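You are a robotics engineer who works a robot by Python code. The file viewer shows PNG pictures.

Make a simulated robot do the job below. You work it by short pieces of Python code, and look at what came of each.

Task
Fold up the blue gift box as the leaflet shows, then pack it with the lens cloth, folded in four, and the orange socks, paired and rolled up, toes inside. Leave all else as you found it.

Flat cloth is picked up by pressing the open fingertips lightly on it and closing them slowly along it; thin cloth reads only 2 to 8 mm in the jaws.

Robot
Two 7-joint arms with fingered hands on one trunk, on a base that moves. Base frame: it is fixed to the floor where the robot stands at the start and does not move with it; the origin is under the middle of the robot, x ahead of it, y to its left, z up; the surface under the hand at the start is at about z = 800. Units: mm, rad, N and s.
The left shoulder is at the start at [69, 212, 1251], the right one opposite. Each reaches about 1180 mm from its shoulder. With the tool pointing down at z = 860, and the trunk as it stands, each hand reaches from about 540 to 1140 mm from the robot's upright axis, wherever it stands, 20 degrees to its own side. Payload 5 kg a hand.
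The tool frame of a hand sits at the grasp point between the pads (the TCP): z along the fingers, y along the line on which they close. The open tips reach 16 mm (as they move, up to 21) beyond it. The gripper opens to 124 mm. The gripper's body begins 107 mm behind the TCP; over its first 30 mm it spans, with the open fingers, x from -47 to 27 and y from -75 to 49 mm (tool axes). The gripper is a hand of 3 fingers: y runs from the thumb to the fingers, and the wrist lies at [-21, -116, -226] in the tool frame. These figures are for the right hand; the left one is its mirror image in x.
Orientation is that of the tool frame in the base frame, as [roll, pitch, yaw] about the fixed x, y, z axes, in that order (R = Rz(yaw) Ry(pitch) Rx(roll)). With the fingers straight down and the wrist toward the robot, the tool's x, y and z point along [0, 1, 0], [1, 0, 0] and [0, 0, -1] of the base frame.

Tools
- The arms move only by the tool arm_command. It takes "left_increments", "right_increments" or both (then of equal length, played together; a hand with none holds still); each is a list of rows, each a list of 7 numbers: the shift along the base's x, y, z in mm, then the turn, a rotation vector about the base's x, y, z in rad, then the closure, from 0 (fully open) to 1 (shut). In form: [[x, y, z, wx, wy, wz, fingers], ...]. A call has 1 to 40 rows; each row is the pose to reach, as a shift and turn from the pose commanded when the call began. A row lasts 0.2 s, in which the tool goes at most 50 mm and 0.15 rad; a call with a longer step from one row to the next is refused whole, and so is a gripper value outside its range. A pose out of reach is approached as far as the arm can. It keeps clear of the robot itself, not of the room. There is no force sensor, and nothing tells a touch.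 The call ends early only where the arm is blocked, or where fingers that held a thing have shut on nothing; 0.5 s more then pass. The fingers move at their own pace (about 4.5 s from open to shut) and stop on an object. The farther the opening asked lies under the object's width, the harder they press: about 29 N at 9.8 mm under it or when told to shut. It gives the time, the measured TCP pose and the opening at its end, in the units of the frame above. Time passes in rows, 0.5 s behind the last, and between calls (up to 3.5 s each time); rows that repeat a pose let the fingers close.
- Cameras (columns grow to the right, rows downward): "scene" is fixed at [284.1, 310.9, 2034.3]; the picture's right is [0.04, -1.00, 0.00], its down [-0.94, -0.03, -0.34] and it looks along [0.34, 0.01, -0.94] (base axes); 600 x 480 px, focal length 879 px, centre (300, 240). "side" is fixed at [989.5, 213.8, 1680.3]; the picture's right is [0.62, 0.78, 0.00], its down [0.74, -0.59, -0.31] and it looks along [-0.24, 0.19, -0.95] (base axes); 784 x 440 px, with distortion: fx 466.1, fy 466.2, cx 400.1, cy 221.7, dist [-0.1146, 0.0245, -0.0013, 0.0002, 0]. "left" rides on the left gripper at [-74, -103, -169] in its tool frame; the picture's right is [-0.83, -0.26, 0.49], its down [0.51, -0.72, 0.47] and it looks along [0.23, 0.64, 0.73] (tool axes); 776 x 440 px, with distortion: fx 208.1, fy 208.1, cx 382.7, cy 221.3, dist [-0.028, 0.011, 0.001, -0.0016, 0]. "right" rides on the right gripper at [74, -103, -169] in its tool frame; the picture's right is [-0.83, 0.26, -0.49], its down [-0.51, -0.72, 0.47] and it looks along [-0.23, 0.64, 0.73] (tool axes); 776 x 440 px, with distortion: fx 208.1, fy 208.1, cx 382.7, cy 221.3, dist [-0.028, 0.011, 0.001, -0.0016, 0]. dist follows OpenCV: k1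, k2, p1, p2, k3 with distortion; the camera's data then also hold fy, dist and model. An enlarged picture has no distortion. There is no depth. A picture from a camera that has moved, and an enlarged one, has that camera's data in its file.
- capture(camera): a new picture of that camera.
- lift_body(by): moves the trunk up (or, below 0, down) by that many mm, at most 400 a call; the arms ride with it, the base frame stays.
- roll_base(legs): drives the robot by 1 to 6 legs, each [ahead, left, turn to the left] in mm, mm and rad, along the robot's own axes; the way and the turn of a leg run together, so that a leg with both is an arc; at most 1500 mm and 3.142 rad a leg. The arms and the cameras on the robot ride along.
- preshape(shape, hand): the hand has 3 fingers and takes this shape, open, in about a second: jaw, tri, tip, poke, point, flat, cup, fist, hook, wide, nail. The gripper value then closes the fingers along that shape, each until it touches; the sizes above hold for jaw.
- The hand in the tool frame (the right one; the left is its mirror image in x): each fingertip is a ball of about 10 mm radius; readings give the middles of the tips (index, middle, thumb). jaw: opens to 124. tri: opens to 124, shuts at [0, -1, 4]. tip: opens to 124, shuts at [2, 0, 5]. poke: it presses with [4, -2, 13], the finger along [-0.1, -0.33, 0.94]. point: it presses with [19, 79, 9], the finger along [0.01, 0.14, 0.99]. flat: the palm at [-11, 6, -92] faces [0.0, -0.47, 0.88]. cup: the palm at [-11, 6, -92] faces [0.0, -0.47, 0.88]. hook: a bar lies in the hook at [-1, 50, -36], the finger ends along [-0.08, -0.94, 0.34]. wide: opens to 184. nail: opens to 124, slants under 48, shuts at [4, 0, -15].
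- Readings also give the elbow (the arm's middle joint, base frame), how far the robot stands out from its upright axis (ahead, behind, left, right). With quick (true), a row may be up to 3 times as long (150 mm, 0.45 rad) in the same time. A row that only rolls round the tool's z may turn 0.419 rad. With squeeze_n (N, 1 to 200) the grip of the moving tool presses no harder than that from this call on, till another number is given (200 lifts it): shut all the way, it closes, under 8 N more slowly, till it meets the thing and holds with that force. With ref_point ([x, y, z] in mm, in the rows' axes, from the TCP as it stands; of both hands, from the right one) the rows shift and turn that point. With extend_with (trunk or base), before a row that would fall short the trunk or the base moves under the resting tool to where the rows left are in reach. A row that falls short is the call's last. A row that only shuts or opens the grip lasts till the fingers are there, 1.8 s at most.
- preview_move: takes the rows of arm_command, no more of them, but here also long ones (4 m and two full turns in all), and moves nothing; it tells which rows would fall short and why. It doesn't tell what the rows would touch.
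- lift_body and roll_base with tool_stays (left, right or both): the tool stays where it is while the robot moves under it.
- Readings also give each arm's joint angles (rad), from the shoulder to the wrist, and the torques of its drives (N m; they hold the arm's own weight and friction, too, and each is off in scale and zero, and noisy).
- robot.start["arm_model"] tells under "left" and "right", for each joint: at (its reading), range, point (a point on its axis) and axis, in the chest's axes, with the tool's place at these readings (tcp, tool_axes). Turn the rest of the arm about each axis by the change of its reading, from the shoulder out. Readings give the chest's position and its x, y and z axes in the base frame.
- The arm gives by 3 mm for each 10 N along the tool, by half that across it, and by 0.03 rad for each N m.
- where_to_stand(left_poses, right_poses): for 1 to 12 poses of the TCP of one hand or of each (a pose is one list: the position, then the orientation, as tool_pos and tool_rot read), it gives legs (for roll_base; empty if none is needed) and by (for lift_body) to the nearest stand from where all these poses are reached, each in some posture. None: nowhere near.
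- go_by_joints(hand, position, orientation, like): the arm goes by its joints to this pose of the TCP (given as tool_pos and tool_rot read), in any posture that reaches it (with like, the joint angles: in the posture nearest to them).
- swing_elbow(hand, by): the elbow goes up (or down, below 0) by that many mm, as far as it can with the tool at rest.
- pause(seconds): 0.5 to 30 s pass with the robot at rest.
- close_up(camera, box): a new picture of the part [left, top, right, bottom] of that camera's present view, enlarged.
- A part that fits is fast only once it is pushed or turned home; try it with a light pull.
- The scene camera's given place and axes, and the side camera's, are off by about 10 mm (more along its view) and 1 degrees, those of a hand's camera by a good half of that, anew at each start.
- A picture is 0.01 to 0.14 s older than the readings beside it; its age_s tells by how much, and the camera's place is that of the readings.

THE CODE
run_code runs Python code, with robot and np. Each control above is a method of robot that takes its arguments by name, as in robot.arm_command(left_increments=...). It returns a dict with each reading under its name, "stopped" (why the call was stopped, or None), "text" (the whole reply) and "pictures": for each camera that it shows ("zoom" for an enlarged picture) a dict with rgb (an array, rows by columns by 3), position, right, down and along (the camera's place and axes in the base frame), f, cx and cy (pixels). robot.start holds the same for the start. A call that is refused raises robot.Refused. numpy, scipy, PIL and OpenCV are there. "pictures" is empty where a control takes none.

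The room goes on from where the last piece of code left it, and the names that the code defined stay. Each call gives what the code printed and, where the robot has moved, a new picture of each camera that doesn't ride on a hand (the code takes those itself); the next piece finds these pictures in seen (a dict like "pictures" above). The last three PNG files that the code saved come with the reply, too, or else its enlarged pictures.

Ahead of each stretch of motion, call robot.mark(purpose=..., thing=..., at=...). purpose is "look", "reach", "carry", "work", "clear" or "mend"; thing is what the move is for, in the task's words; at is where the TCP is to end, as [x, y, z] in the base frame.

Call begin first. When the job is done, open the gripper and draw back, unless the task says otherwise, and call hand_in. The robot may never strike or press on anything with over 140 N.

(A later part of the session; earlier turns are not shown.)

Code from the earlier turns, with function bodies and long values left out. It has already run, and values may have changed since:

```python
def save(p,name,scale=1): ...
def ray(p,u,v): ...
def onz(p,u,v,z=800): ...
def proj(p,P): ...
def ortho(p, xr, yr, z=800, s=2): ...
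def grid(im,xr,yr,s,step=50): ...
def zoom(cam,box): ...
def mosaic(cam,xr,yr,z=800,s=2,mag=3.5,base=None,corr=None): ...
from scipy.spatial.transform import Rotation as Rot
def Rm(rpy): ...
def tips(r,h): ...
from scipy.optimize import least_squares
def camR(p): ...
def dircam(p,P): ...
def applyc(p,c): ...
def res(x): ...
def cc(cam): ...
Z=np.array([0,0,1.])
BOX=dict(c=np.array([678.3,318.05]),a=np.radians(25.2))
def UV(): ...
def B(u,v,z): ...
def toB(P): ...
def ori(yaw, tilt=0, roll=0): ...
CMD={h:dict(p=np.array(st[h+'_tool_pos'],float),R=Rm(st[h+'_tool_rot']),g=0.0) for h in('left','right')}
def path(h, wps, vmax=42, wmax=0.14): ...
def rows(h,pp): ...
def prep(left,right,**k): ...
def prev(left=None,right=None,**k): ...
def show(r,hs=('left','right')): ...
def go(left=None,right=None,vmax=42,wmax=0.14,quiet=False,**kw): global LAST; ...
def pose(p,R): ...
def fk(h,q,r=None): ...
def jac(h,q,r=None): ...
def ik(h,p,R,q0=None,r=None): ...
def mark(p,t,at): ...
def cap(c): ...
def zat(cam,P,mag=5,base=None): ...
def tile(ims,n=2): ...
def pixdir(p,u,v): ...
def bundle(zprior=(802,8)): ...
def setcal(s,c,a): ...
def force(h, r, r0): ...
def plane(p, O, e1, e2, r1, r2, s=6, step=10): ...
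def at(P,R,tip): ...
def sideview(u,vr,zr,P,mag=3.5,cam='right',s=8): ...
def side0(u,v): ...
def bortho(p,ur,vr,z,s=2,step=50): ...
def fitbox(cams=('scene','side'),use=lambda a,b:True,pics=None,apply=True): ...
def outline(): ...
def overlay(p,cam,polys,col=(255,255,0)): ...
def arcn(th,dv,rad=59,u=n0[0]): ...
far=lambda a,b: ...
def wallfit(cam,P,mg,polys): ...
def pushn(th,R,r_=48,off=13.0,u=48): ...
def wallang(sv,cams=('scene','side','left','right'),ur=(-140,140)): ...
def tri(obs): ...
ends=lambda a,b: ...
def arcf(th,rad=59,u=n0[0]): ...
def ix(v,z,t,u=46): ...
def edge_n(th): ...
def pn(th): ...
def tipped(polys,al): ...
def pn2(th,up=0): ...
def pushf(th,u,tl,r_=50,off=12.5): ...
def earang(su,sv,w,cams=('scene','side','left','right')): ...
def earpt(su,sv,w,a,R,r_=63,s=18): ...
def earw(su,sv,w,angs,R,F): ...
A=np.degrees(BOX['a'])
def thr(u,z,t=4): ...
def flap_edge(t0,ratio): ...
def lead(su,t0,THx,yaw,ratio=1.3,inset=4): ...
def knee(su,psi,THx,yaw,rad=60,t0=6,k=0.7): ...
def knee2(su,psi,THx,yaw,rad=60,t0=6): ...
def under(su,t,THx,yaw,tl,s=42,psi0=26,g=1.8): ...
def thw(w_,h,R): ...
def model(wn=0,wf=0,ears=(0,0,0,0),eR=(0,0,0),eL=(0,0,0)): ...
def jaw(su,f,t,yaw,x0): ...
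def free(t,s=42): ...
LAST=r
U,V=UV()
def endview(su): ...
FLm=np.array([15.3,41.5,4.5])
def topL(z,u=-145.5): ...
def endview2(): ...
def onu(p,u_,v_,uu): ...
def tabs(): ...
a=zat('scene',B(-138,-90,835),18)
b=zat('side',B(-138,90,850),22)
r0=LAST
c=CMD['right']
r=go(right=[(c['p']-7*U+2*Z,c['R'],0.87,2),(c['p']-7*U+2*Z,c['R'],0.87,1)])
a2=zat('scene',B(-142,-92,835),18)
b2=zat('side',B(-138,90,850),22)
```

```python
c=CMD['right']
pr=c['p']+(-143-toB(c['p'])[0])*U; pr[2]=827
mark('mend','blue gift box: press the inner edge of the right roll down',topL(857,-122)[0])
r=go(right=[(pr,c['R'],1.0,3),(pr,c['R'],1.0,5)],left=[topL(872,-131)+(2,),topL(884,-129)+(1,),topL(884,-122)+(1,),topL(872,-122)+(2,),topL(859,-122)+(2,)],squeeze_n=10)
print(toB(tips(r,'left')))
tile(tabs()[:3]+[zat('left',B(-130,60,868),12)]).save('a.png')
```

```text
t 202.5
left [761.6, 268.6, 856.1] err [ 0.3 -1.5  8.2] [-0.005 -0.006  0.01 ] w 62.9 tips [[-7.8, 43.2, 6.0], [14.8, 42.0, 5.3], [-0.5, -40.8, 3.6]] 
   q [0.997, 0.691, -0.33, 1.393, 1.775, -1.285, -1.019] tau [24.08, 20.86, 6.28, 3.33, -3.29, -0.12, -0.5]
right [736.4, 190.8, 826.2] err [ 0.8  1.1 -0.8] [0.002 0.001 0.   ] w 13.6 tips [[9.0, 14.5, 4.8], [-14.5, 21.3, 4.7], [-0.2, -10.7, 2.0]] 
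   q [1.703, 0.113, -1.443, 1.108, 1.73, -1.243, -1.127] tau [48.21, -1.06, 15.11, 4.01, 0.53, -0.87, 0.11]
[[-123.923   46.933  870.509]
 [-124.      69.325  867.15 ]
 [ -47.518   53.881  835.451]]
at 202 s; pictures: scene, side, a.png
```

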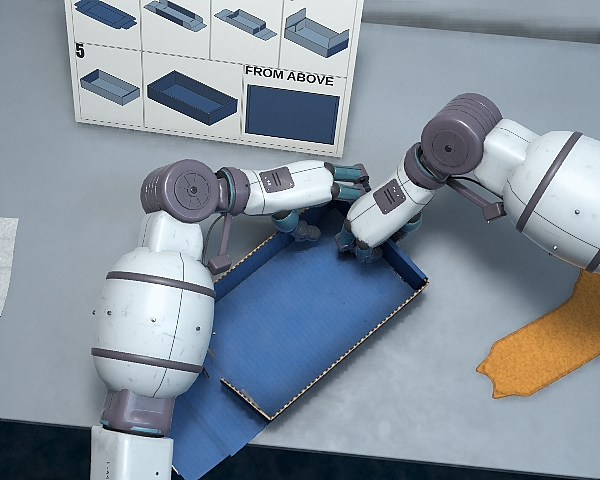

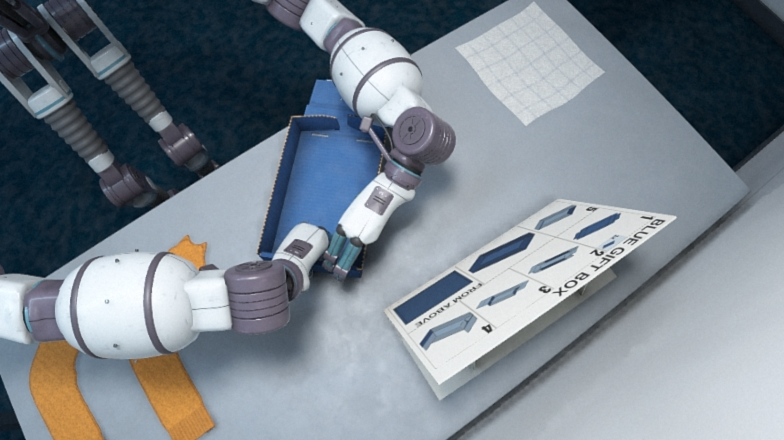

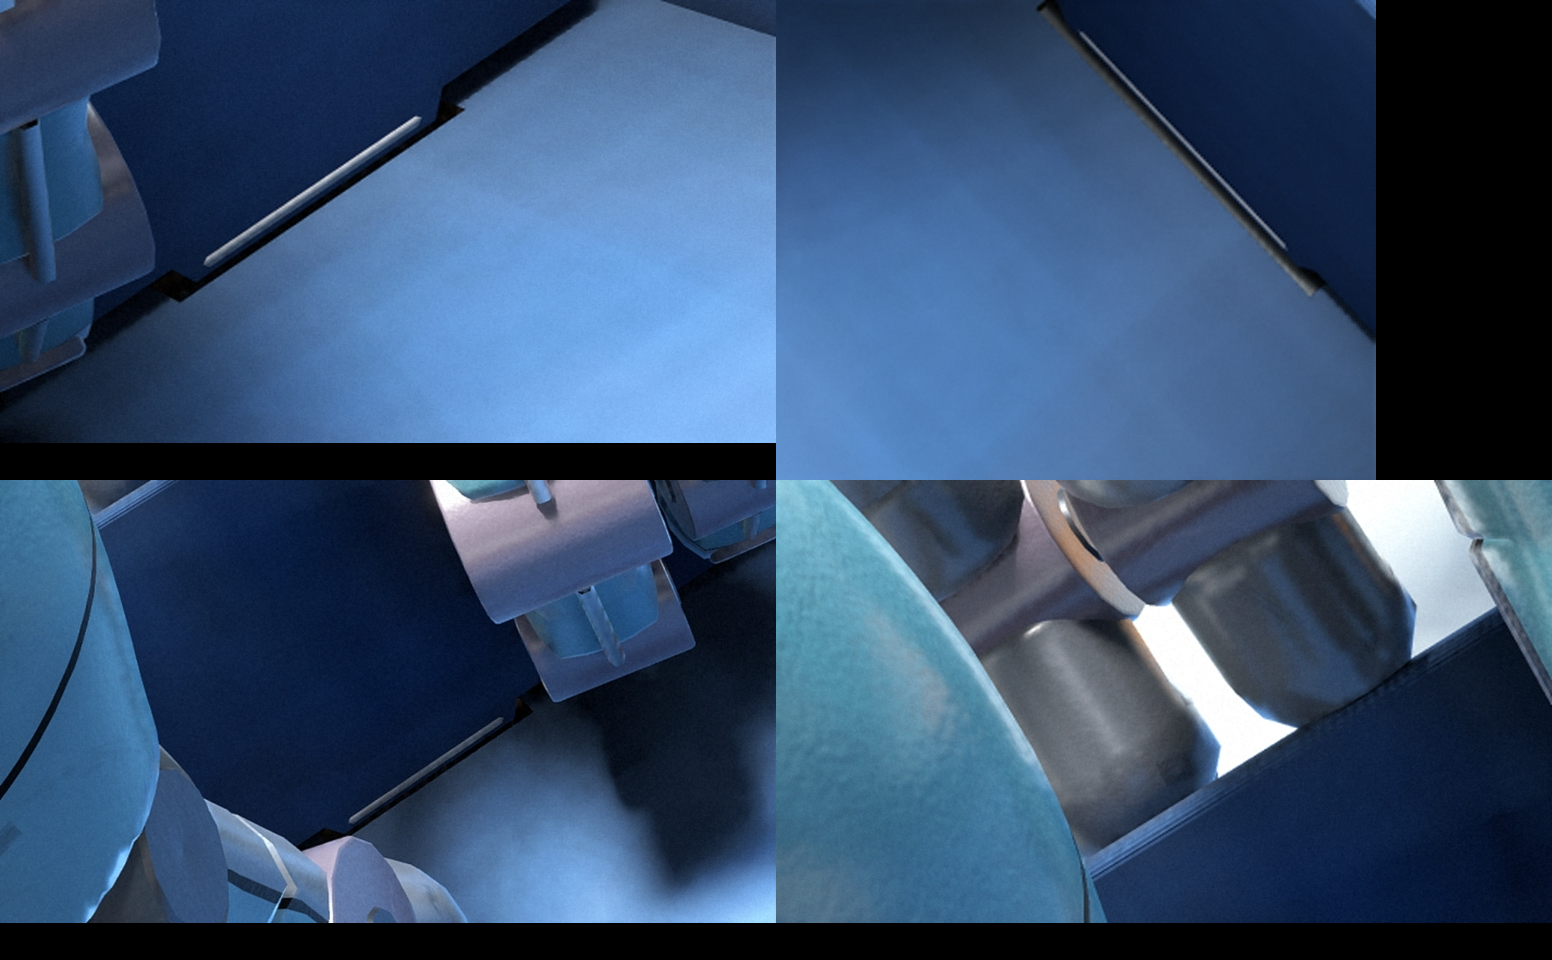

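```python
ps=cap('scene'); pd=cap('side')
zs=[zoom('scene',[190,340,290,420]),zoom('scene',[350,235,450,315]),zoom('side',[275,100,385,162]),zoom('side',[245,215,385,294])]
tile(zs).save('a.png')
```

```text
at 202 s; pictures: a.png
```

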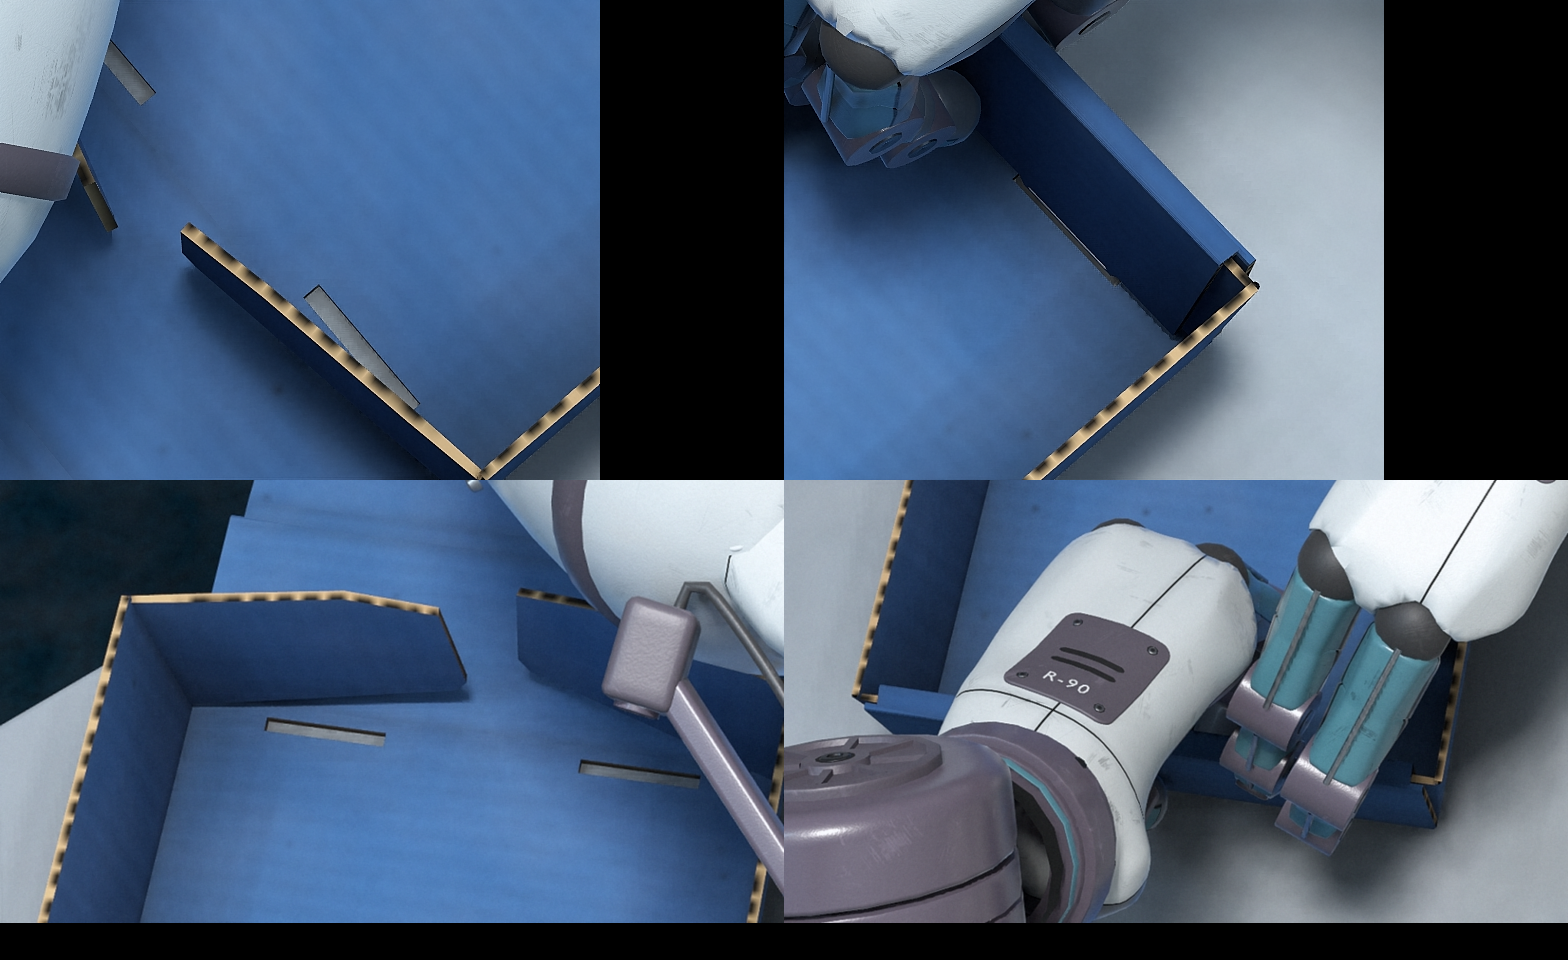

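```python
def fitpts(obs,apply=True):
    W=np.array([onz(p,a_,b_,z)[:2] for p,a_,b_,(u,v,z) in obs]); Q=np.array([o[3][:2] for o in obs],float)
    def f(x):
        a=x[2]; Uv=np.array([-np.sin(a),np.cos(a)]); Vv=np.array([np.cos(a),np.sin(a)])
        return (x[:2]+Q[:,:1]*Uv+Q[:,1:]*Vv-W).ravel()
    s=least_squares(f,np.r_[BOX['c'],BOX['a']]); print('fit',s.x[:2].round(1),np.degrees(s.x[2]).round(2),'res',s.fun.reshape(-1,2).round(1).tolist())
    if apply: setbox(s.x[:2],s.x[2])
def setbox(c,a):
    global U,V,A
    BOX['c']=np.array(c,float); BOX['a']=float(a); U,V=UV(); A=np.degrees(a)
OLD=dict(BOX); print(UV())
s0,s1,d0=cc('scene')(zs[0]),cc('scene')(zs[1]),cc('side')(zs[2])
SI=140.65
fitpts([(s0,319,284,(SI,-30.5,801.8)),(s0,420,403,(SI,-67.6,801.8)),(s0,156,92,(SI,30.5,801.8)),(s1,228,178,(-SI,-30.5,801.8)),(s1,329,286,(-SI,-67.6,801.8)),
 (d0,264,250,(SI,-67.6,801.8)),(d0,383,266,(SI,-30.5,801.8)),(d0,579,292,(SI,30.5,801.8)),(d0,698,308,(SI,67.6,801.8))])
print(toB(tips(LAST,'left')),toB(tips(LAST,'right')),toB(LAST['right_tool_pos']))
M=model(85.5,86.5,(90,90,81,76),(90,57,123),(0,0,0))
tile([wallfit('side',(-140,60,850),10,M),wallfit('scene',(-140,-70,840),9,M),wallfit('left',(-140,50,850),5,M),wallfit('right',(-140,-80,850),4,M)]).save('a.png')
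```

```text
(array([-0.429,  0.903,  0.   ]), array([0.903, 0.429, 0.   ]))
fit [639.1 305.4] 42.91 res [[0.1, 0.6], [-0.1, 0.5], [0.2, 0.7], [0.5, -0.5], [0.5, -0.9], [-0.4, -0.1], [-0.5, -0.2], [-0.3, -0.2], [-0.1, -0.0]]
[[-147.024   44.332  870.509]
 [-153.834   65.663  867.15 ]
 [ -76.249   73.945  835.451]] [[-134.214  -11.171  819.94 ]
 [-134.817   13.278  819.343]
 [-160.614   -9.846  825.306]] [-150.207   -6.776  826.2  ]
at 202 s; pictures: a.png
```

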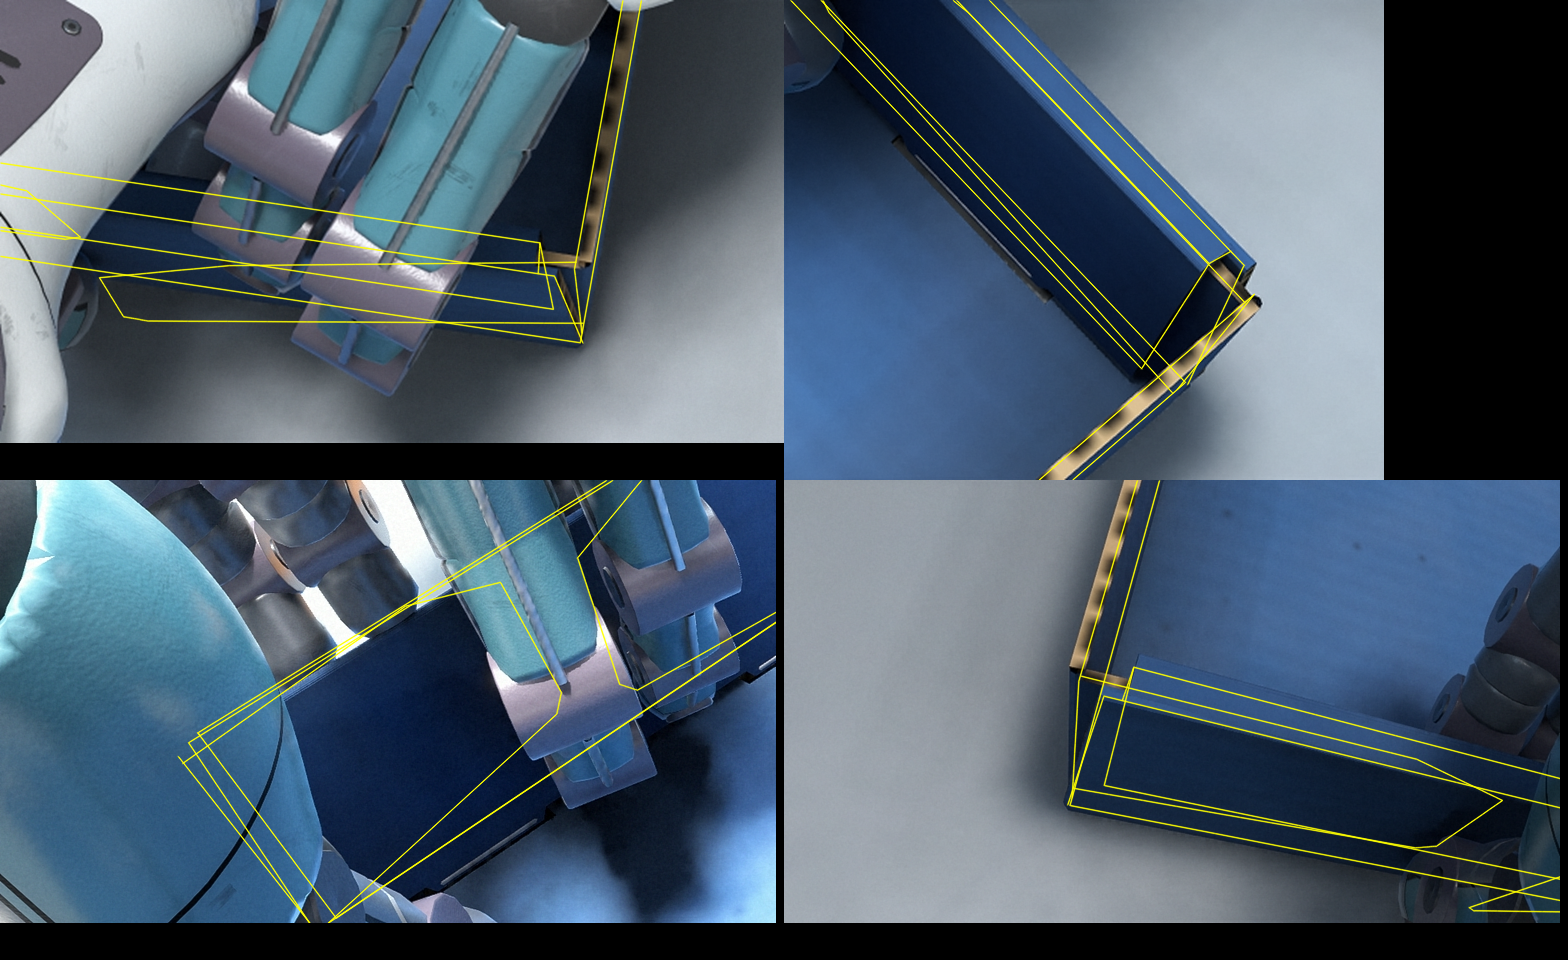

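```python
cl=CMD['left']; c=CMD['right']
A0=A; T0=np.array(LAST['right_tool_pos']); tb=toB(T0)
dA=22-A0; Rz=Rot.from_euler('z',dA,degrees=True).as_matrix(); T1=np.array([733,190,827.])
newc=T1[:2]+(Rz@(np.r_[BOX['c'],0]-np.r_[T0[:2],0]))[:2]; setbox(newc,np.radians(22)); print(newc)
RN=ori(A-90,15,15)
def sideL(u,v,z,R=None): R=RN if R is None else R; return (at(B(u,v,z),R,FLm),R,0.5)
Lw=[(cl['p']+[0,0,25],cl['R'],0.5,2),(cl['p']+55*Z+25*U,cl['R'],0.5,1),sideL(-60,-20,925,ori(A-90,20,3))+(3,),sideL(-90,-118,905)+(3,),sideL(-132,-122,862)+(2,),sideL(-136,-116,853)+(1,)]
Rw=[(c['p'],c['R'],1.0,3),(T1,Rz@c['R'],1.0,6),(T1,Rz@c['R'],1.0,3)]
prev(left=Lw,right=Rw)
```

```text
[683.013 331.808]
12 rows: every row is in reach
left fingertips at the last pose, as now bent (base frame): [[607.0, 151.0, 847.0], [627.0, 161.0, 852.0], [582.0, 229.0, 828.0]]
right fingertips at the last pose, as now bent (base frame): [[723.0, 203.0, 822.0], [747.0, 211.0, 820.0], [734.0, 179.0, 826.0]]
at 202 s; pictures: scene, side
```

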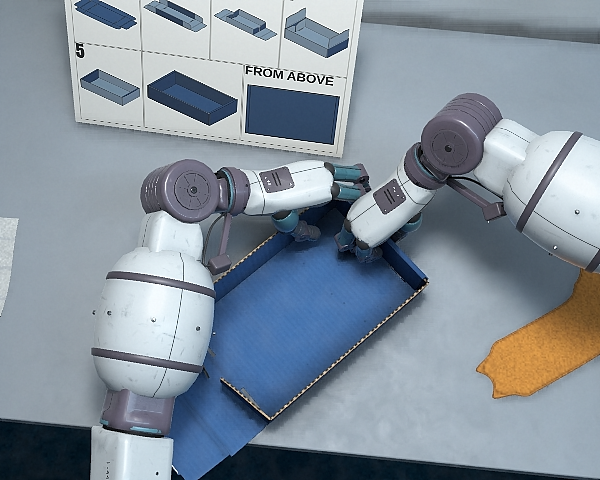

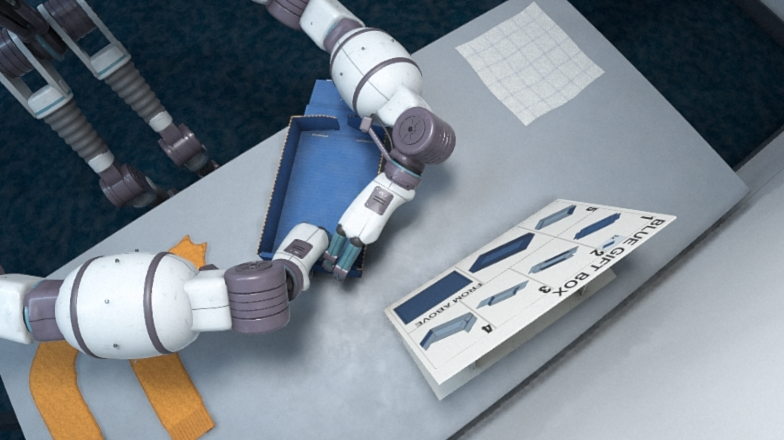

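```python
mark('mend','blue gift box: turn it back onto the table, fingertip to the near wall',T1)
r=go(left=Lw[:4],right=[(c['p'],c['R'],1.0,3),(T1,Rz@c['R'],1.0,6)],squeeze_n=30)
M=model(84,85.5,(90,90,81,76),(90,57,123),(0,0,0))
tile([wallfit('side',(0,0,830),2.2,M),wallfit('scene',(0,0,830),1.8,M)]).save('a.png')
```

```text
t 204.9
left [578.3, 235.0, 894.3] err [ 0.8 -0.4 -0.3] [-0.001 -0.002 -0.003] w 62.1 tips [[-8.8, 40.8, 4.9], [14.9, 39.6, 4.9], [-0.5, -40.8, 3.9]] 
   q [0.49, 0.998, -0.159, 2.22, 1.335, -0.92, -0.675] tau [16.78, 23.6, 11.19, 7.8, -0.31, 1.4, 0.15]
right [735.4, 191.1, 825.5] err [ 2.4  1.1 -1.5] [0.003 0.    0.002] w 12.2 tips [[9.6, 12.0, 3.1], [-15.2, 16.3, 3.8], [1.1, -10.1, 2.2]] 
   q [1.696, 0.192, -1.466, 1.265, 1.583, -1.066, -0.681] tau [44.8, -3.63, 16.39, 5.48, 0.83, 0.66, 0.03]
at 205 s; pictures: scene, side, a.png
```

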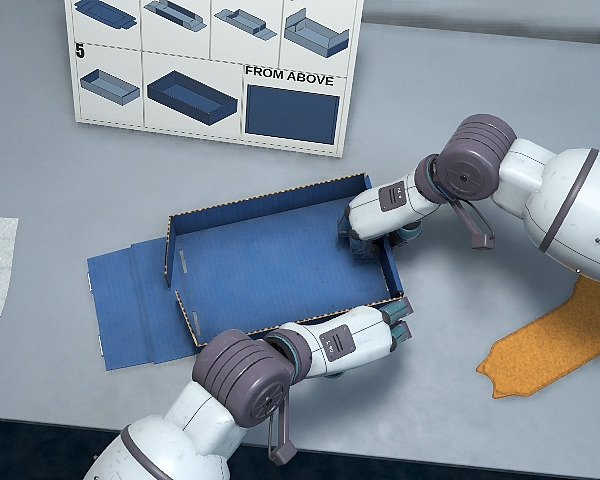

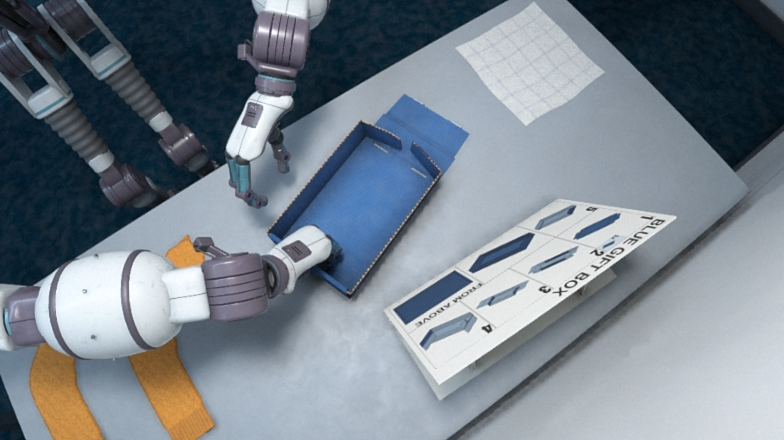

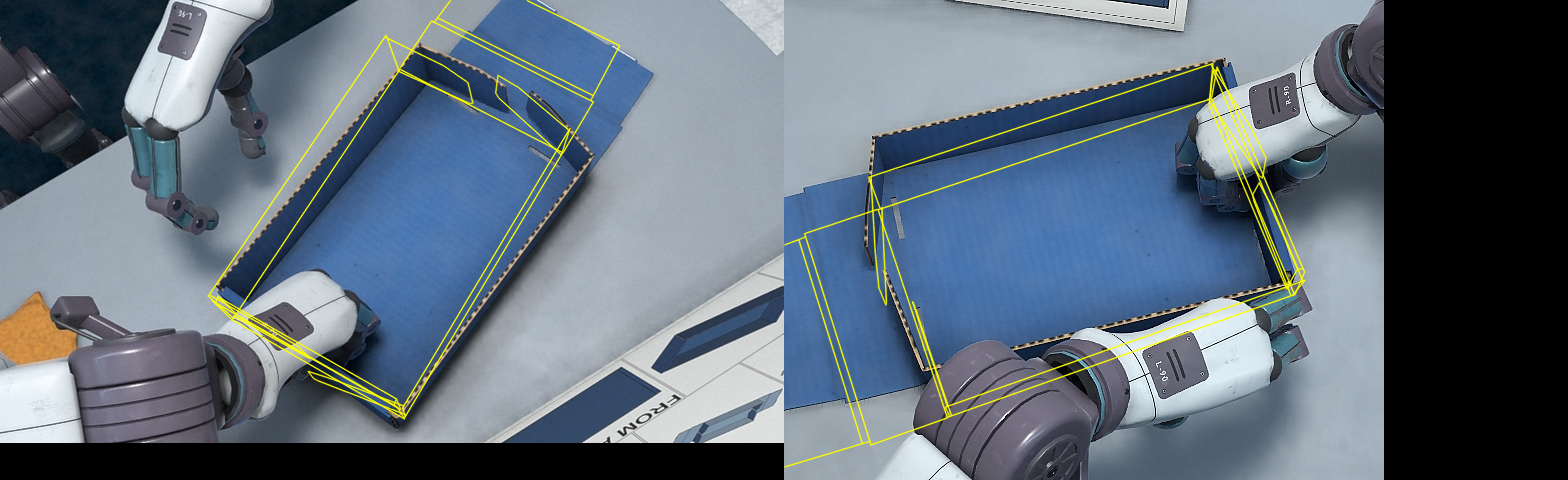

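```python
ps=cc('scene')(cap('scene'))
fitpts([(ps,87,258,(280,86.6,801.8)),(ps,107,371,(280,-86.6,801.8)),(ps,184,261,(143,49,801.8)),(ps,196,323,(143,-49,801.8))])
lf=lambda a,b: min(a[0],b[0])>146 and max(abs(a[1]),abs(b[1]))<94
fitbox(use=lf); fitbox(use=lf); setbox(BOX['c'],BOX['a']); print(BOX,A)
print(toB(tips(LAST,'right')),toB(tips(LAST,'left')))
M=model(84,85.5,(90,90,81,76),(90,57,123),(0,0,0))
tile([wallfit('side',(-140,80,840),12,M),wallfit('side',(-140,-85,840),12,M),wallfit('scene',(-140,80,840),10,M),wallfit('left',(-140,-60,840),5,M)]).save('a.png')
tile([zat('side',B(-140,80,850),20),zat('scene',B(-140,80,850),16),zat('left',B(-140,-50,805),12),zat('left',B(-140,50,805),12)]).save('b.png')
```

```text
fit [698.  335.9] 15.85 res [[-0.7, -1.0], [1.0, 0.2], [-0.2, 1.2], [-0.2, -0.5]]
80 pts; du,dv [1.031 0.151] da deg -0.0035011554910921146 grow -0.16983024610763278 mad 0.44884055854906946
80 pts; du,dv [ 0.033 -0.136] da deg -0.0363963029930858 grow -0.15726762038794834 mad 0.471802861163845
{'c': array([697.72 , 336.943]), 'a': 0.27591430612123036} 15.808725248027114
[[-137.325  -10.638  821.199]
 [-138.012   14.507  820.066]
 [-160.454   -6.549  824.336]] [[-107.303 -145.538  898.153]
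 [-102.155 -123.071  903.796]
 [ -27.334 -146.166  879.907]]
at 205 s; pictures: a.png, b.png
```

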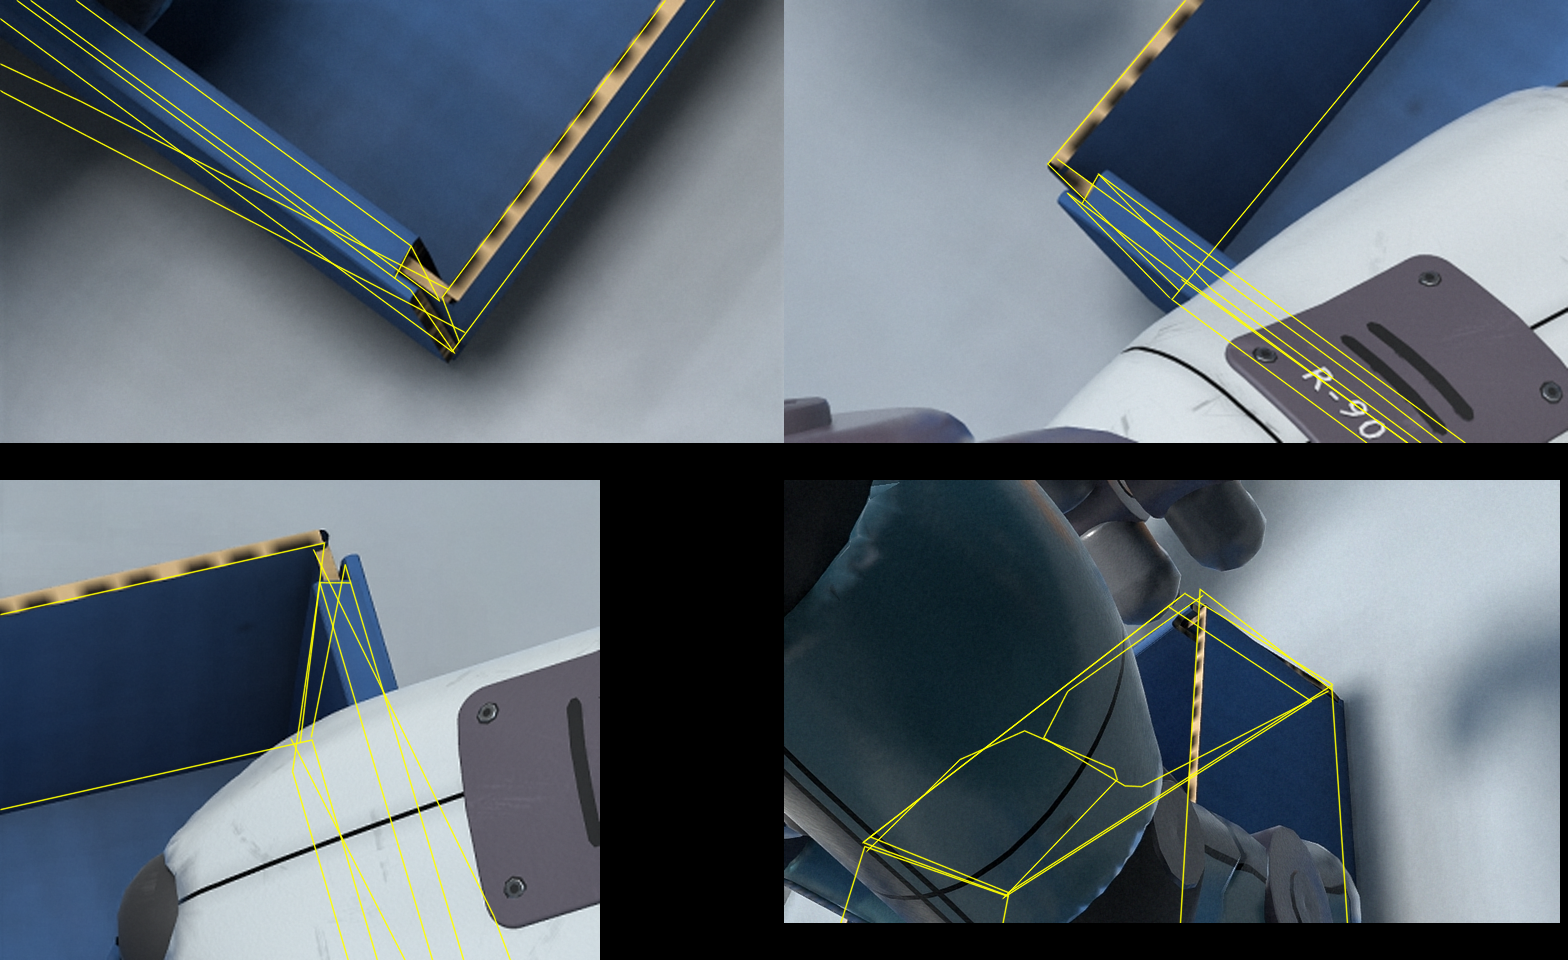

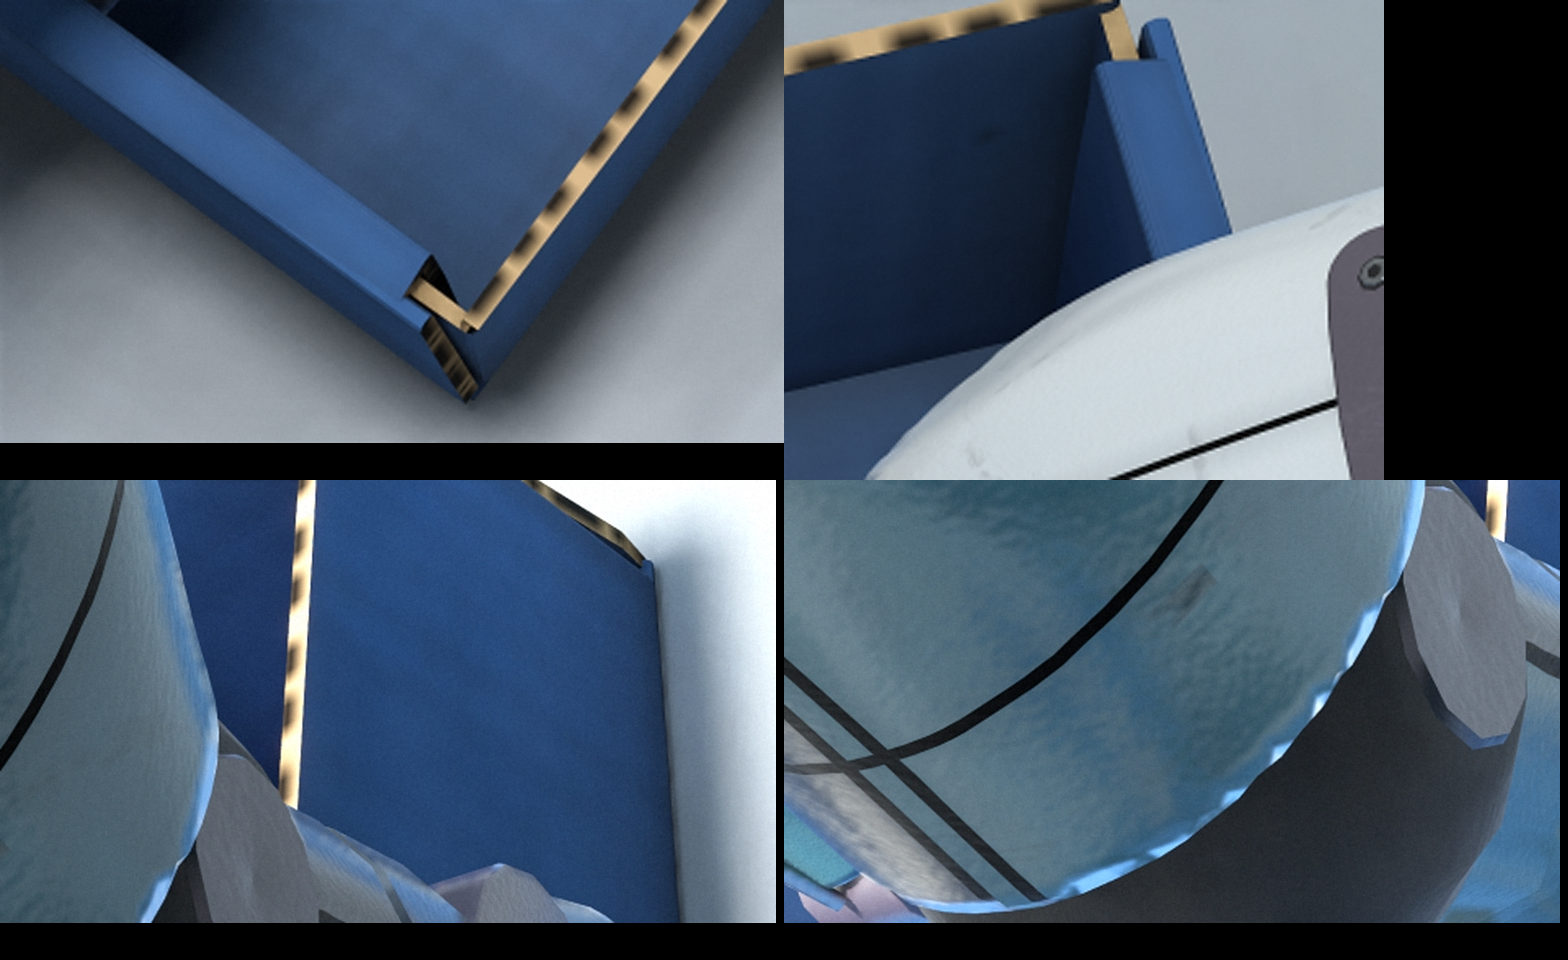

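```python
RN=ori(A-90,15,15)
mark('work','blue gift box: push the near long wall upright so its ear clears the roll',sideL(-136,-97,853)[0])
r0=LAST
r=go(left=[sideL(-130,-121,868)+(2,),sideL(-136,-113,854)+(1,),sideL(-136,-97,853)+(3,)])
print(force('left',r,r0),toB(tips(r,'left'))); show(r,['right'])
tile([zat('side',B(-140,-85,850),16),zat('side',B(-140,80,850),16),zat('right',B(-145,-92,850),8),zat('scene',B(-140,-50,803),16)]).save('a.png')
```

```text
t 206.6
left [615.4, 212.7, 842.3] err [ 0.2 -1.3 -0.3] [-0.003 -0.001 -0.005] w 62.1 tips [[-8.8, 40.8, 4.9], [14.8, 39.3, 4.3], [-0.5, -40.8, 3.9]] 
   q [0.616, 0.895, -0.305, 2.054, 1.396, -0.953, -0.885] tau [20.63, 22.76, 13.14, 8.49, -0.53, 2.14, 0.07]
[-2.158 -0.584 -3.08 ] [[-138.294 -120.489  846.203]
 [-135.208  -97.836  852.277]
 [ -58.76  -112.331  827.867]]
right [735.9, 191.0, 825.7] err [ 2.9  1.  -1.3] [ 0.003 -0.002  0.   ] w 12.2 tips [[9.6, 12.0, 3.1], [-14.9, 18.0, 3.4], [1.1, -10.1, 2.2]] 
   q [1.696, 0.192, -1.466, 1.264, 1.581, -1.066, -0.682] tau [44.28, -4.78, 16.31, 6.72, 1.54, 0.08, 0.23]
at 207 s; pictures: scene, side, a.png
```

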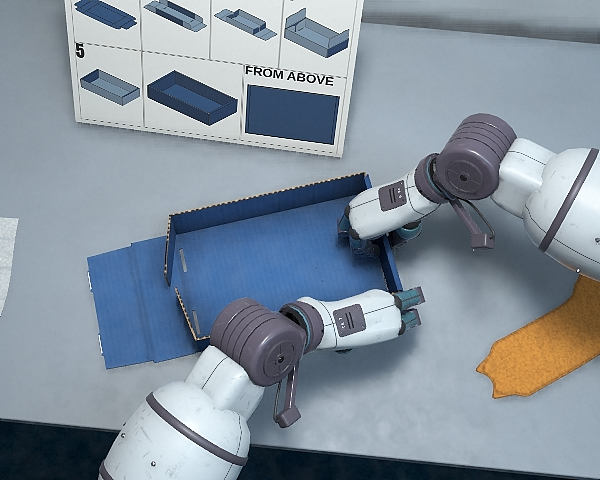

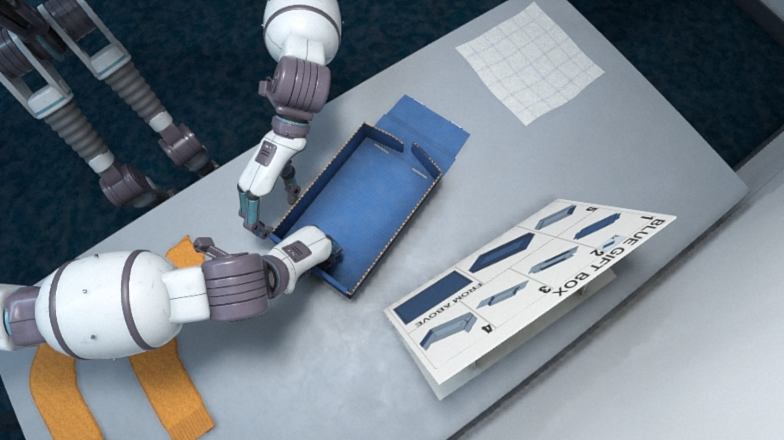

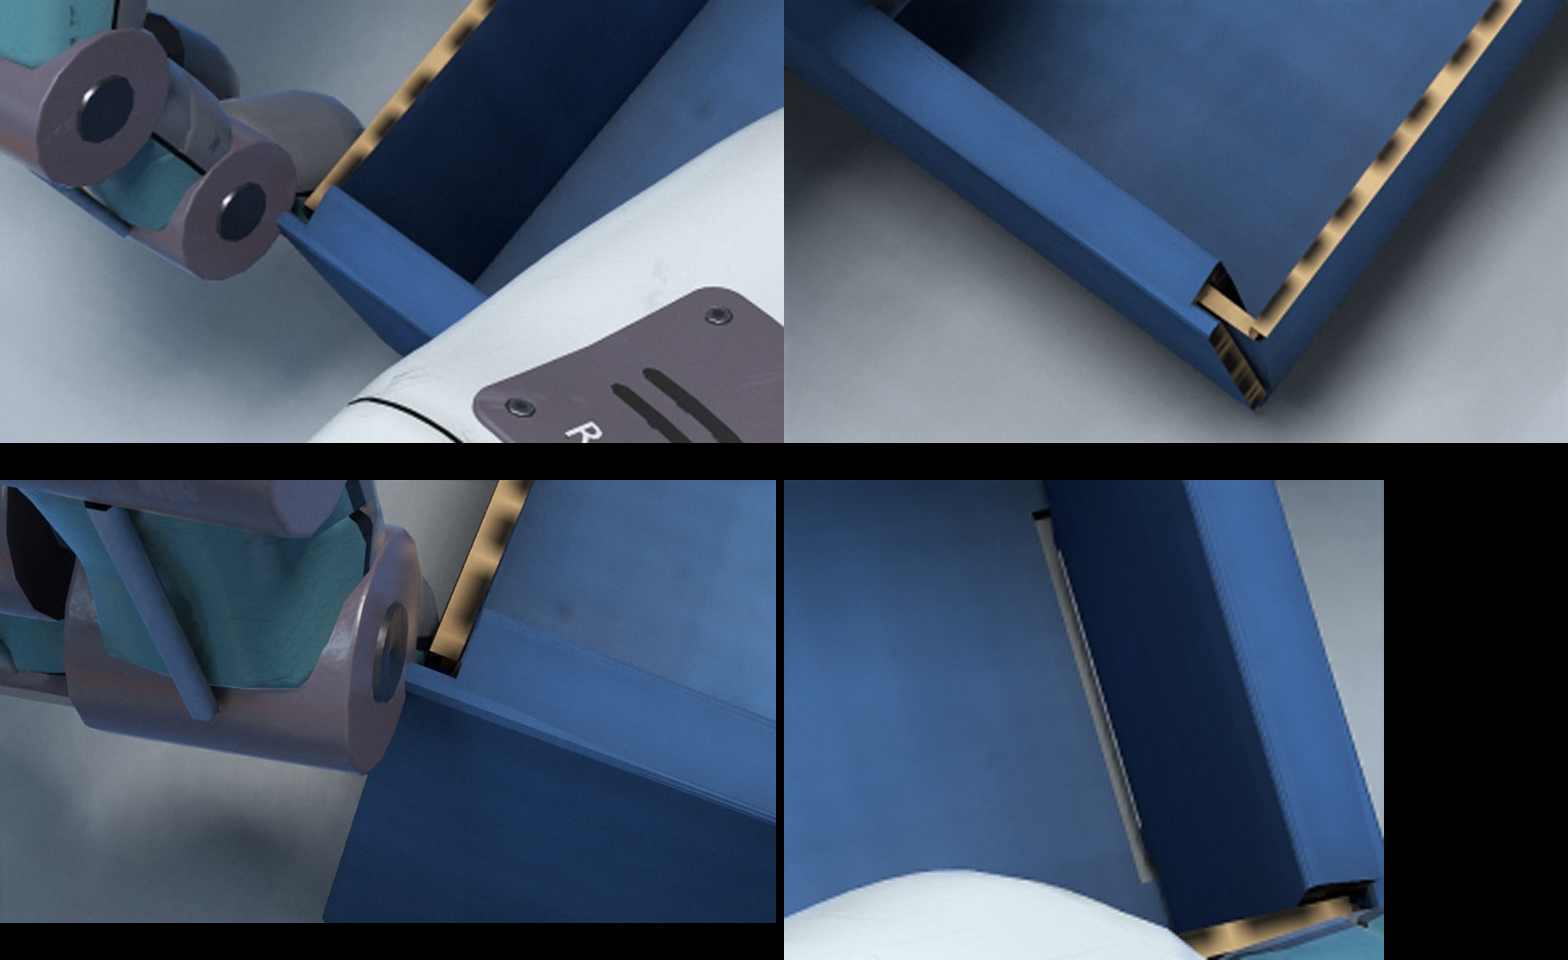

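```python
FLi=np.array([-8.8,40.8,4.5]); RF=ori(A-90,15,-12)
def farL(u,v,z): return (at(B(u,v,z),RF,FLi),RF,0.5)
mark('reach','blue gift box: far long wall',farL(-136,114,854)[0])
Lw=[sideL(-128,-114,865)+(1,),sideL(-100,-108,905)+(1,),sideL(-70,-60,922,ori(A-90,15,8))+(2,),sideL(-70,70,922,ori(A-90,15,-6))+(3,),farL(-105,116,905)+(2,),farL(-132,118,868)+(2,),farL(-136,114,854)+(1,)]
r=go(left=Lw,vmax=48)
tile([zat('side',B(-140,-85,850),16),zat('side',B(-140,80,850),12),zat('right',B(-145,-92,850),8),zat('scene',B(-140,-60,830),12)]).save('a.png')
```

```text
t 209.7
left [843.1, 278.0, 845.2] err [ 0.4 -0.3 -0.7] [-0. -0.  0.] w 62.1 tips [[-8.8, 40.8, 4.9], [14.7, 40.6, 4.8], [0.5, -42.1, 2.9]] 
   q [1.365, 0.536, -0.525, 0.89, 1.656, -1.552, -1.206] tau [42.77, 10.35, 8.22, 10.87, 0.7, 0.19, 0.1]
at 210 s; pictures: scene, side, a.png
```

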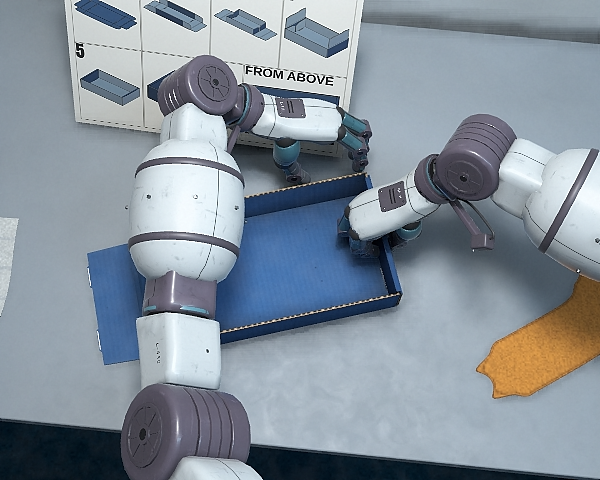

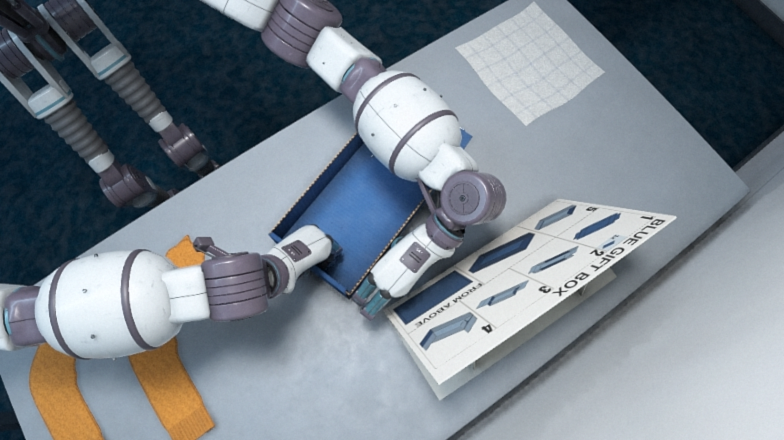

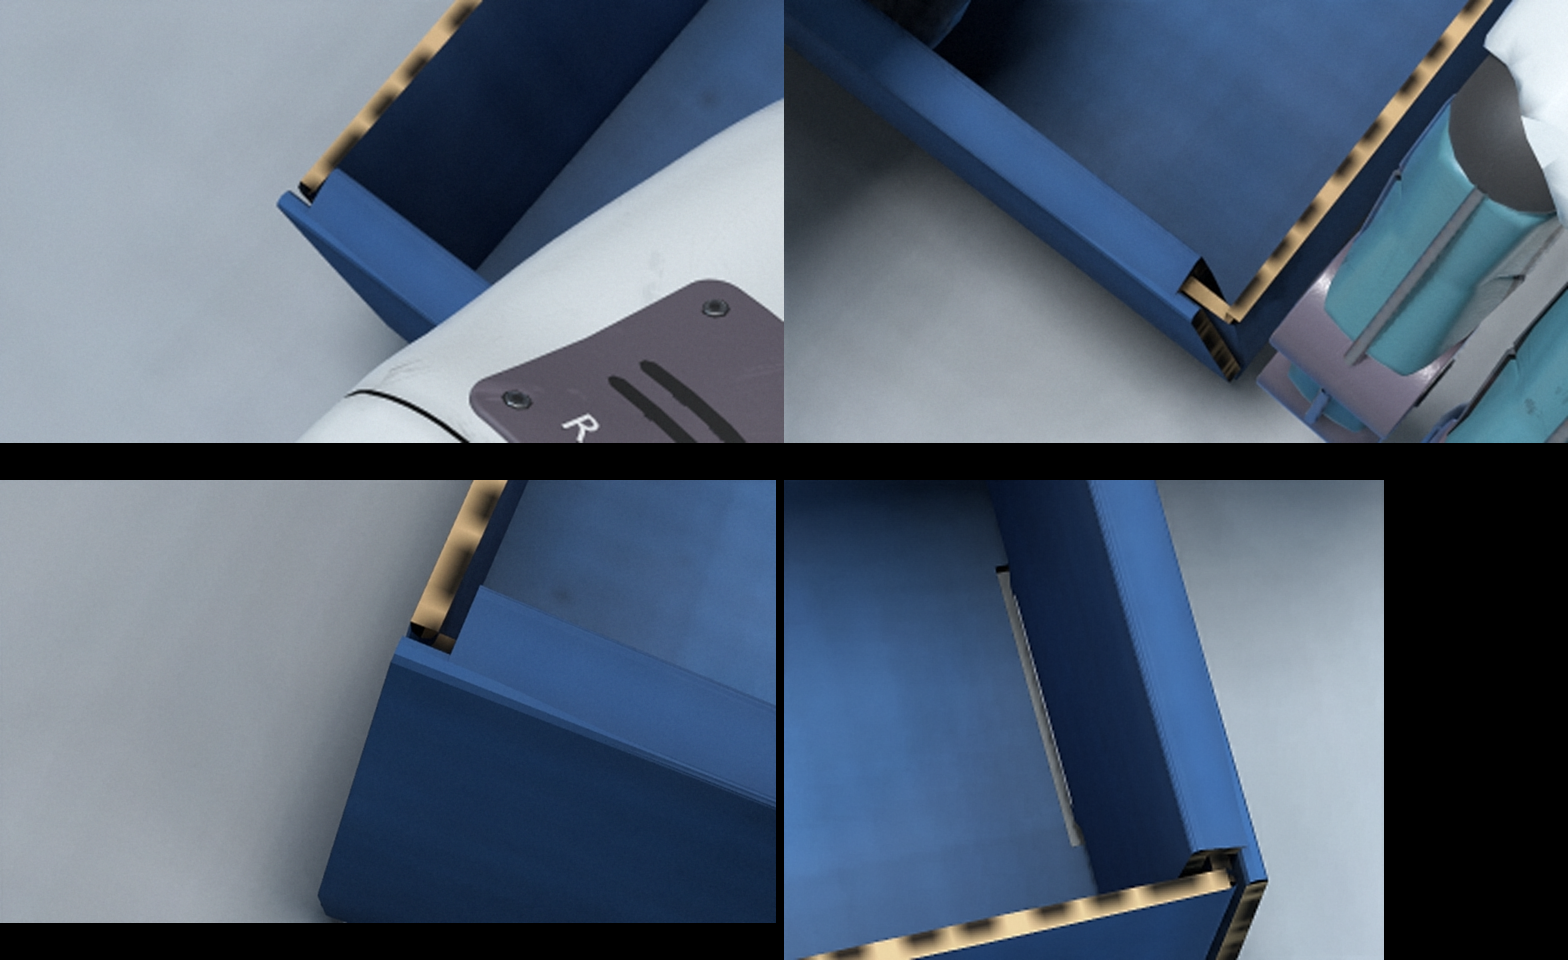

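```python
mark('work','blue gift box: push the far long wall upright',farL(-136,99,853)[0])
r=go(left=[farL(-136,99,853)+(3,)])
tile([zat('side',B(-140,-85,850),16),zat('side',B(-140,80,850),12),zat('left',B(-140,-50,803),11),zat('scene',B(-140,-60,830),12)]).save('a.png')
```

```text
t 210.7
left [829.5, 274.0, 844.6] err [ 1.2 -0.2 -0.3] [ 0.    -0.002  0.007] w 61.8 tips [[-8.6, 40.6, 4.9], [14.7, 40.6, 4.8], [0.5, -42.1, 2.9]] 
   q [1.321, 0.559, -0.511, 0.976, 1.662, -1.534, -1.166] tau [39.44, 10.49, 8.49, 10.39, 0.87, -0.75, 0.11]
at 211 s; pictures: scene, side, a.png
```

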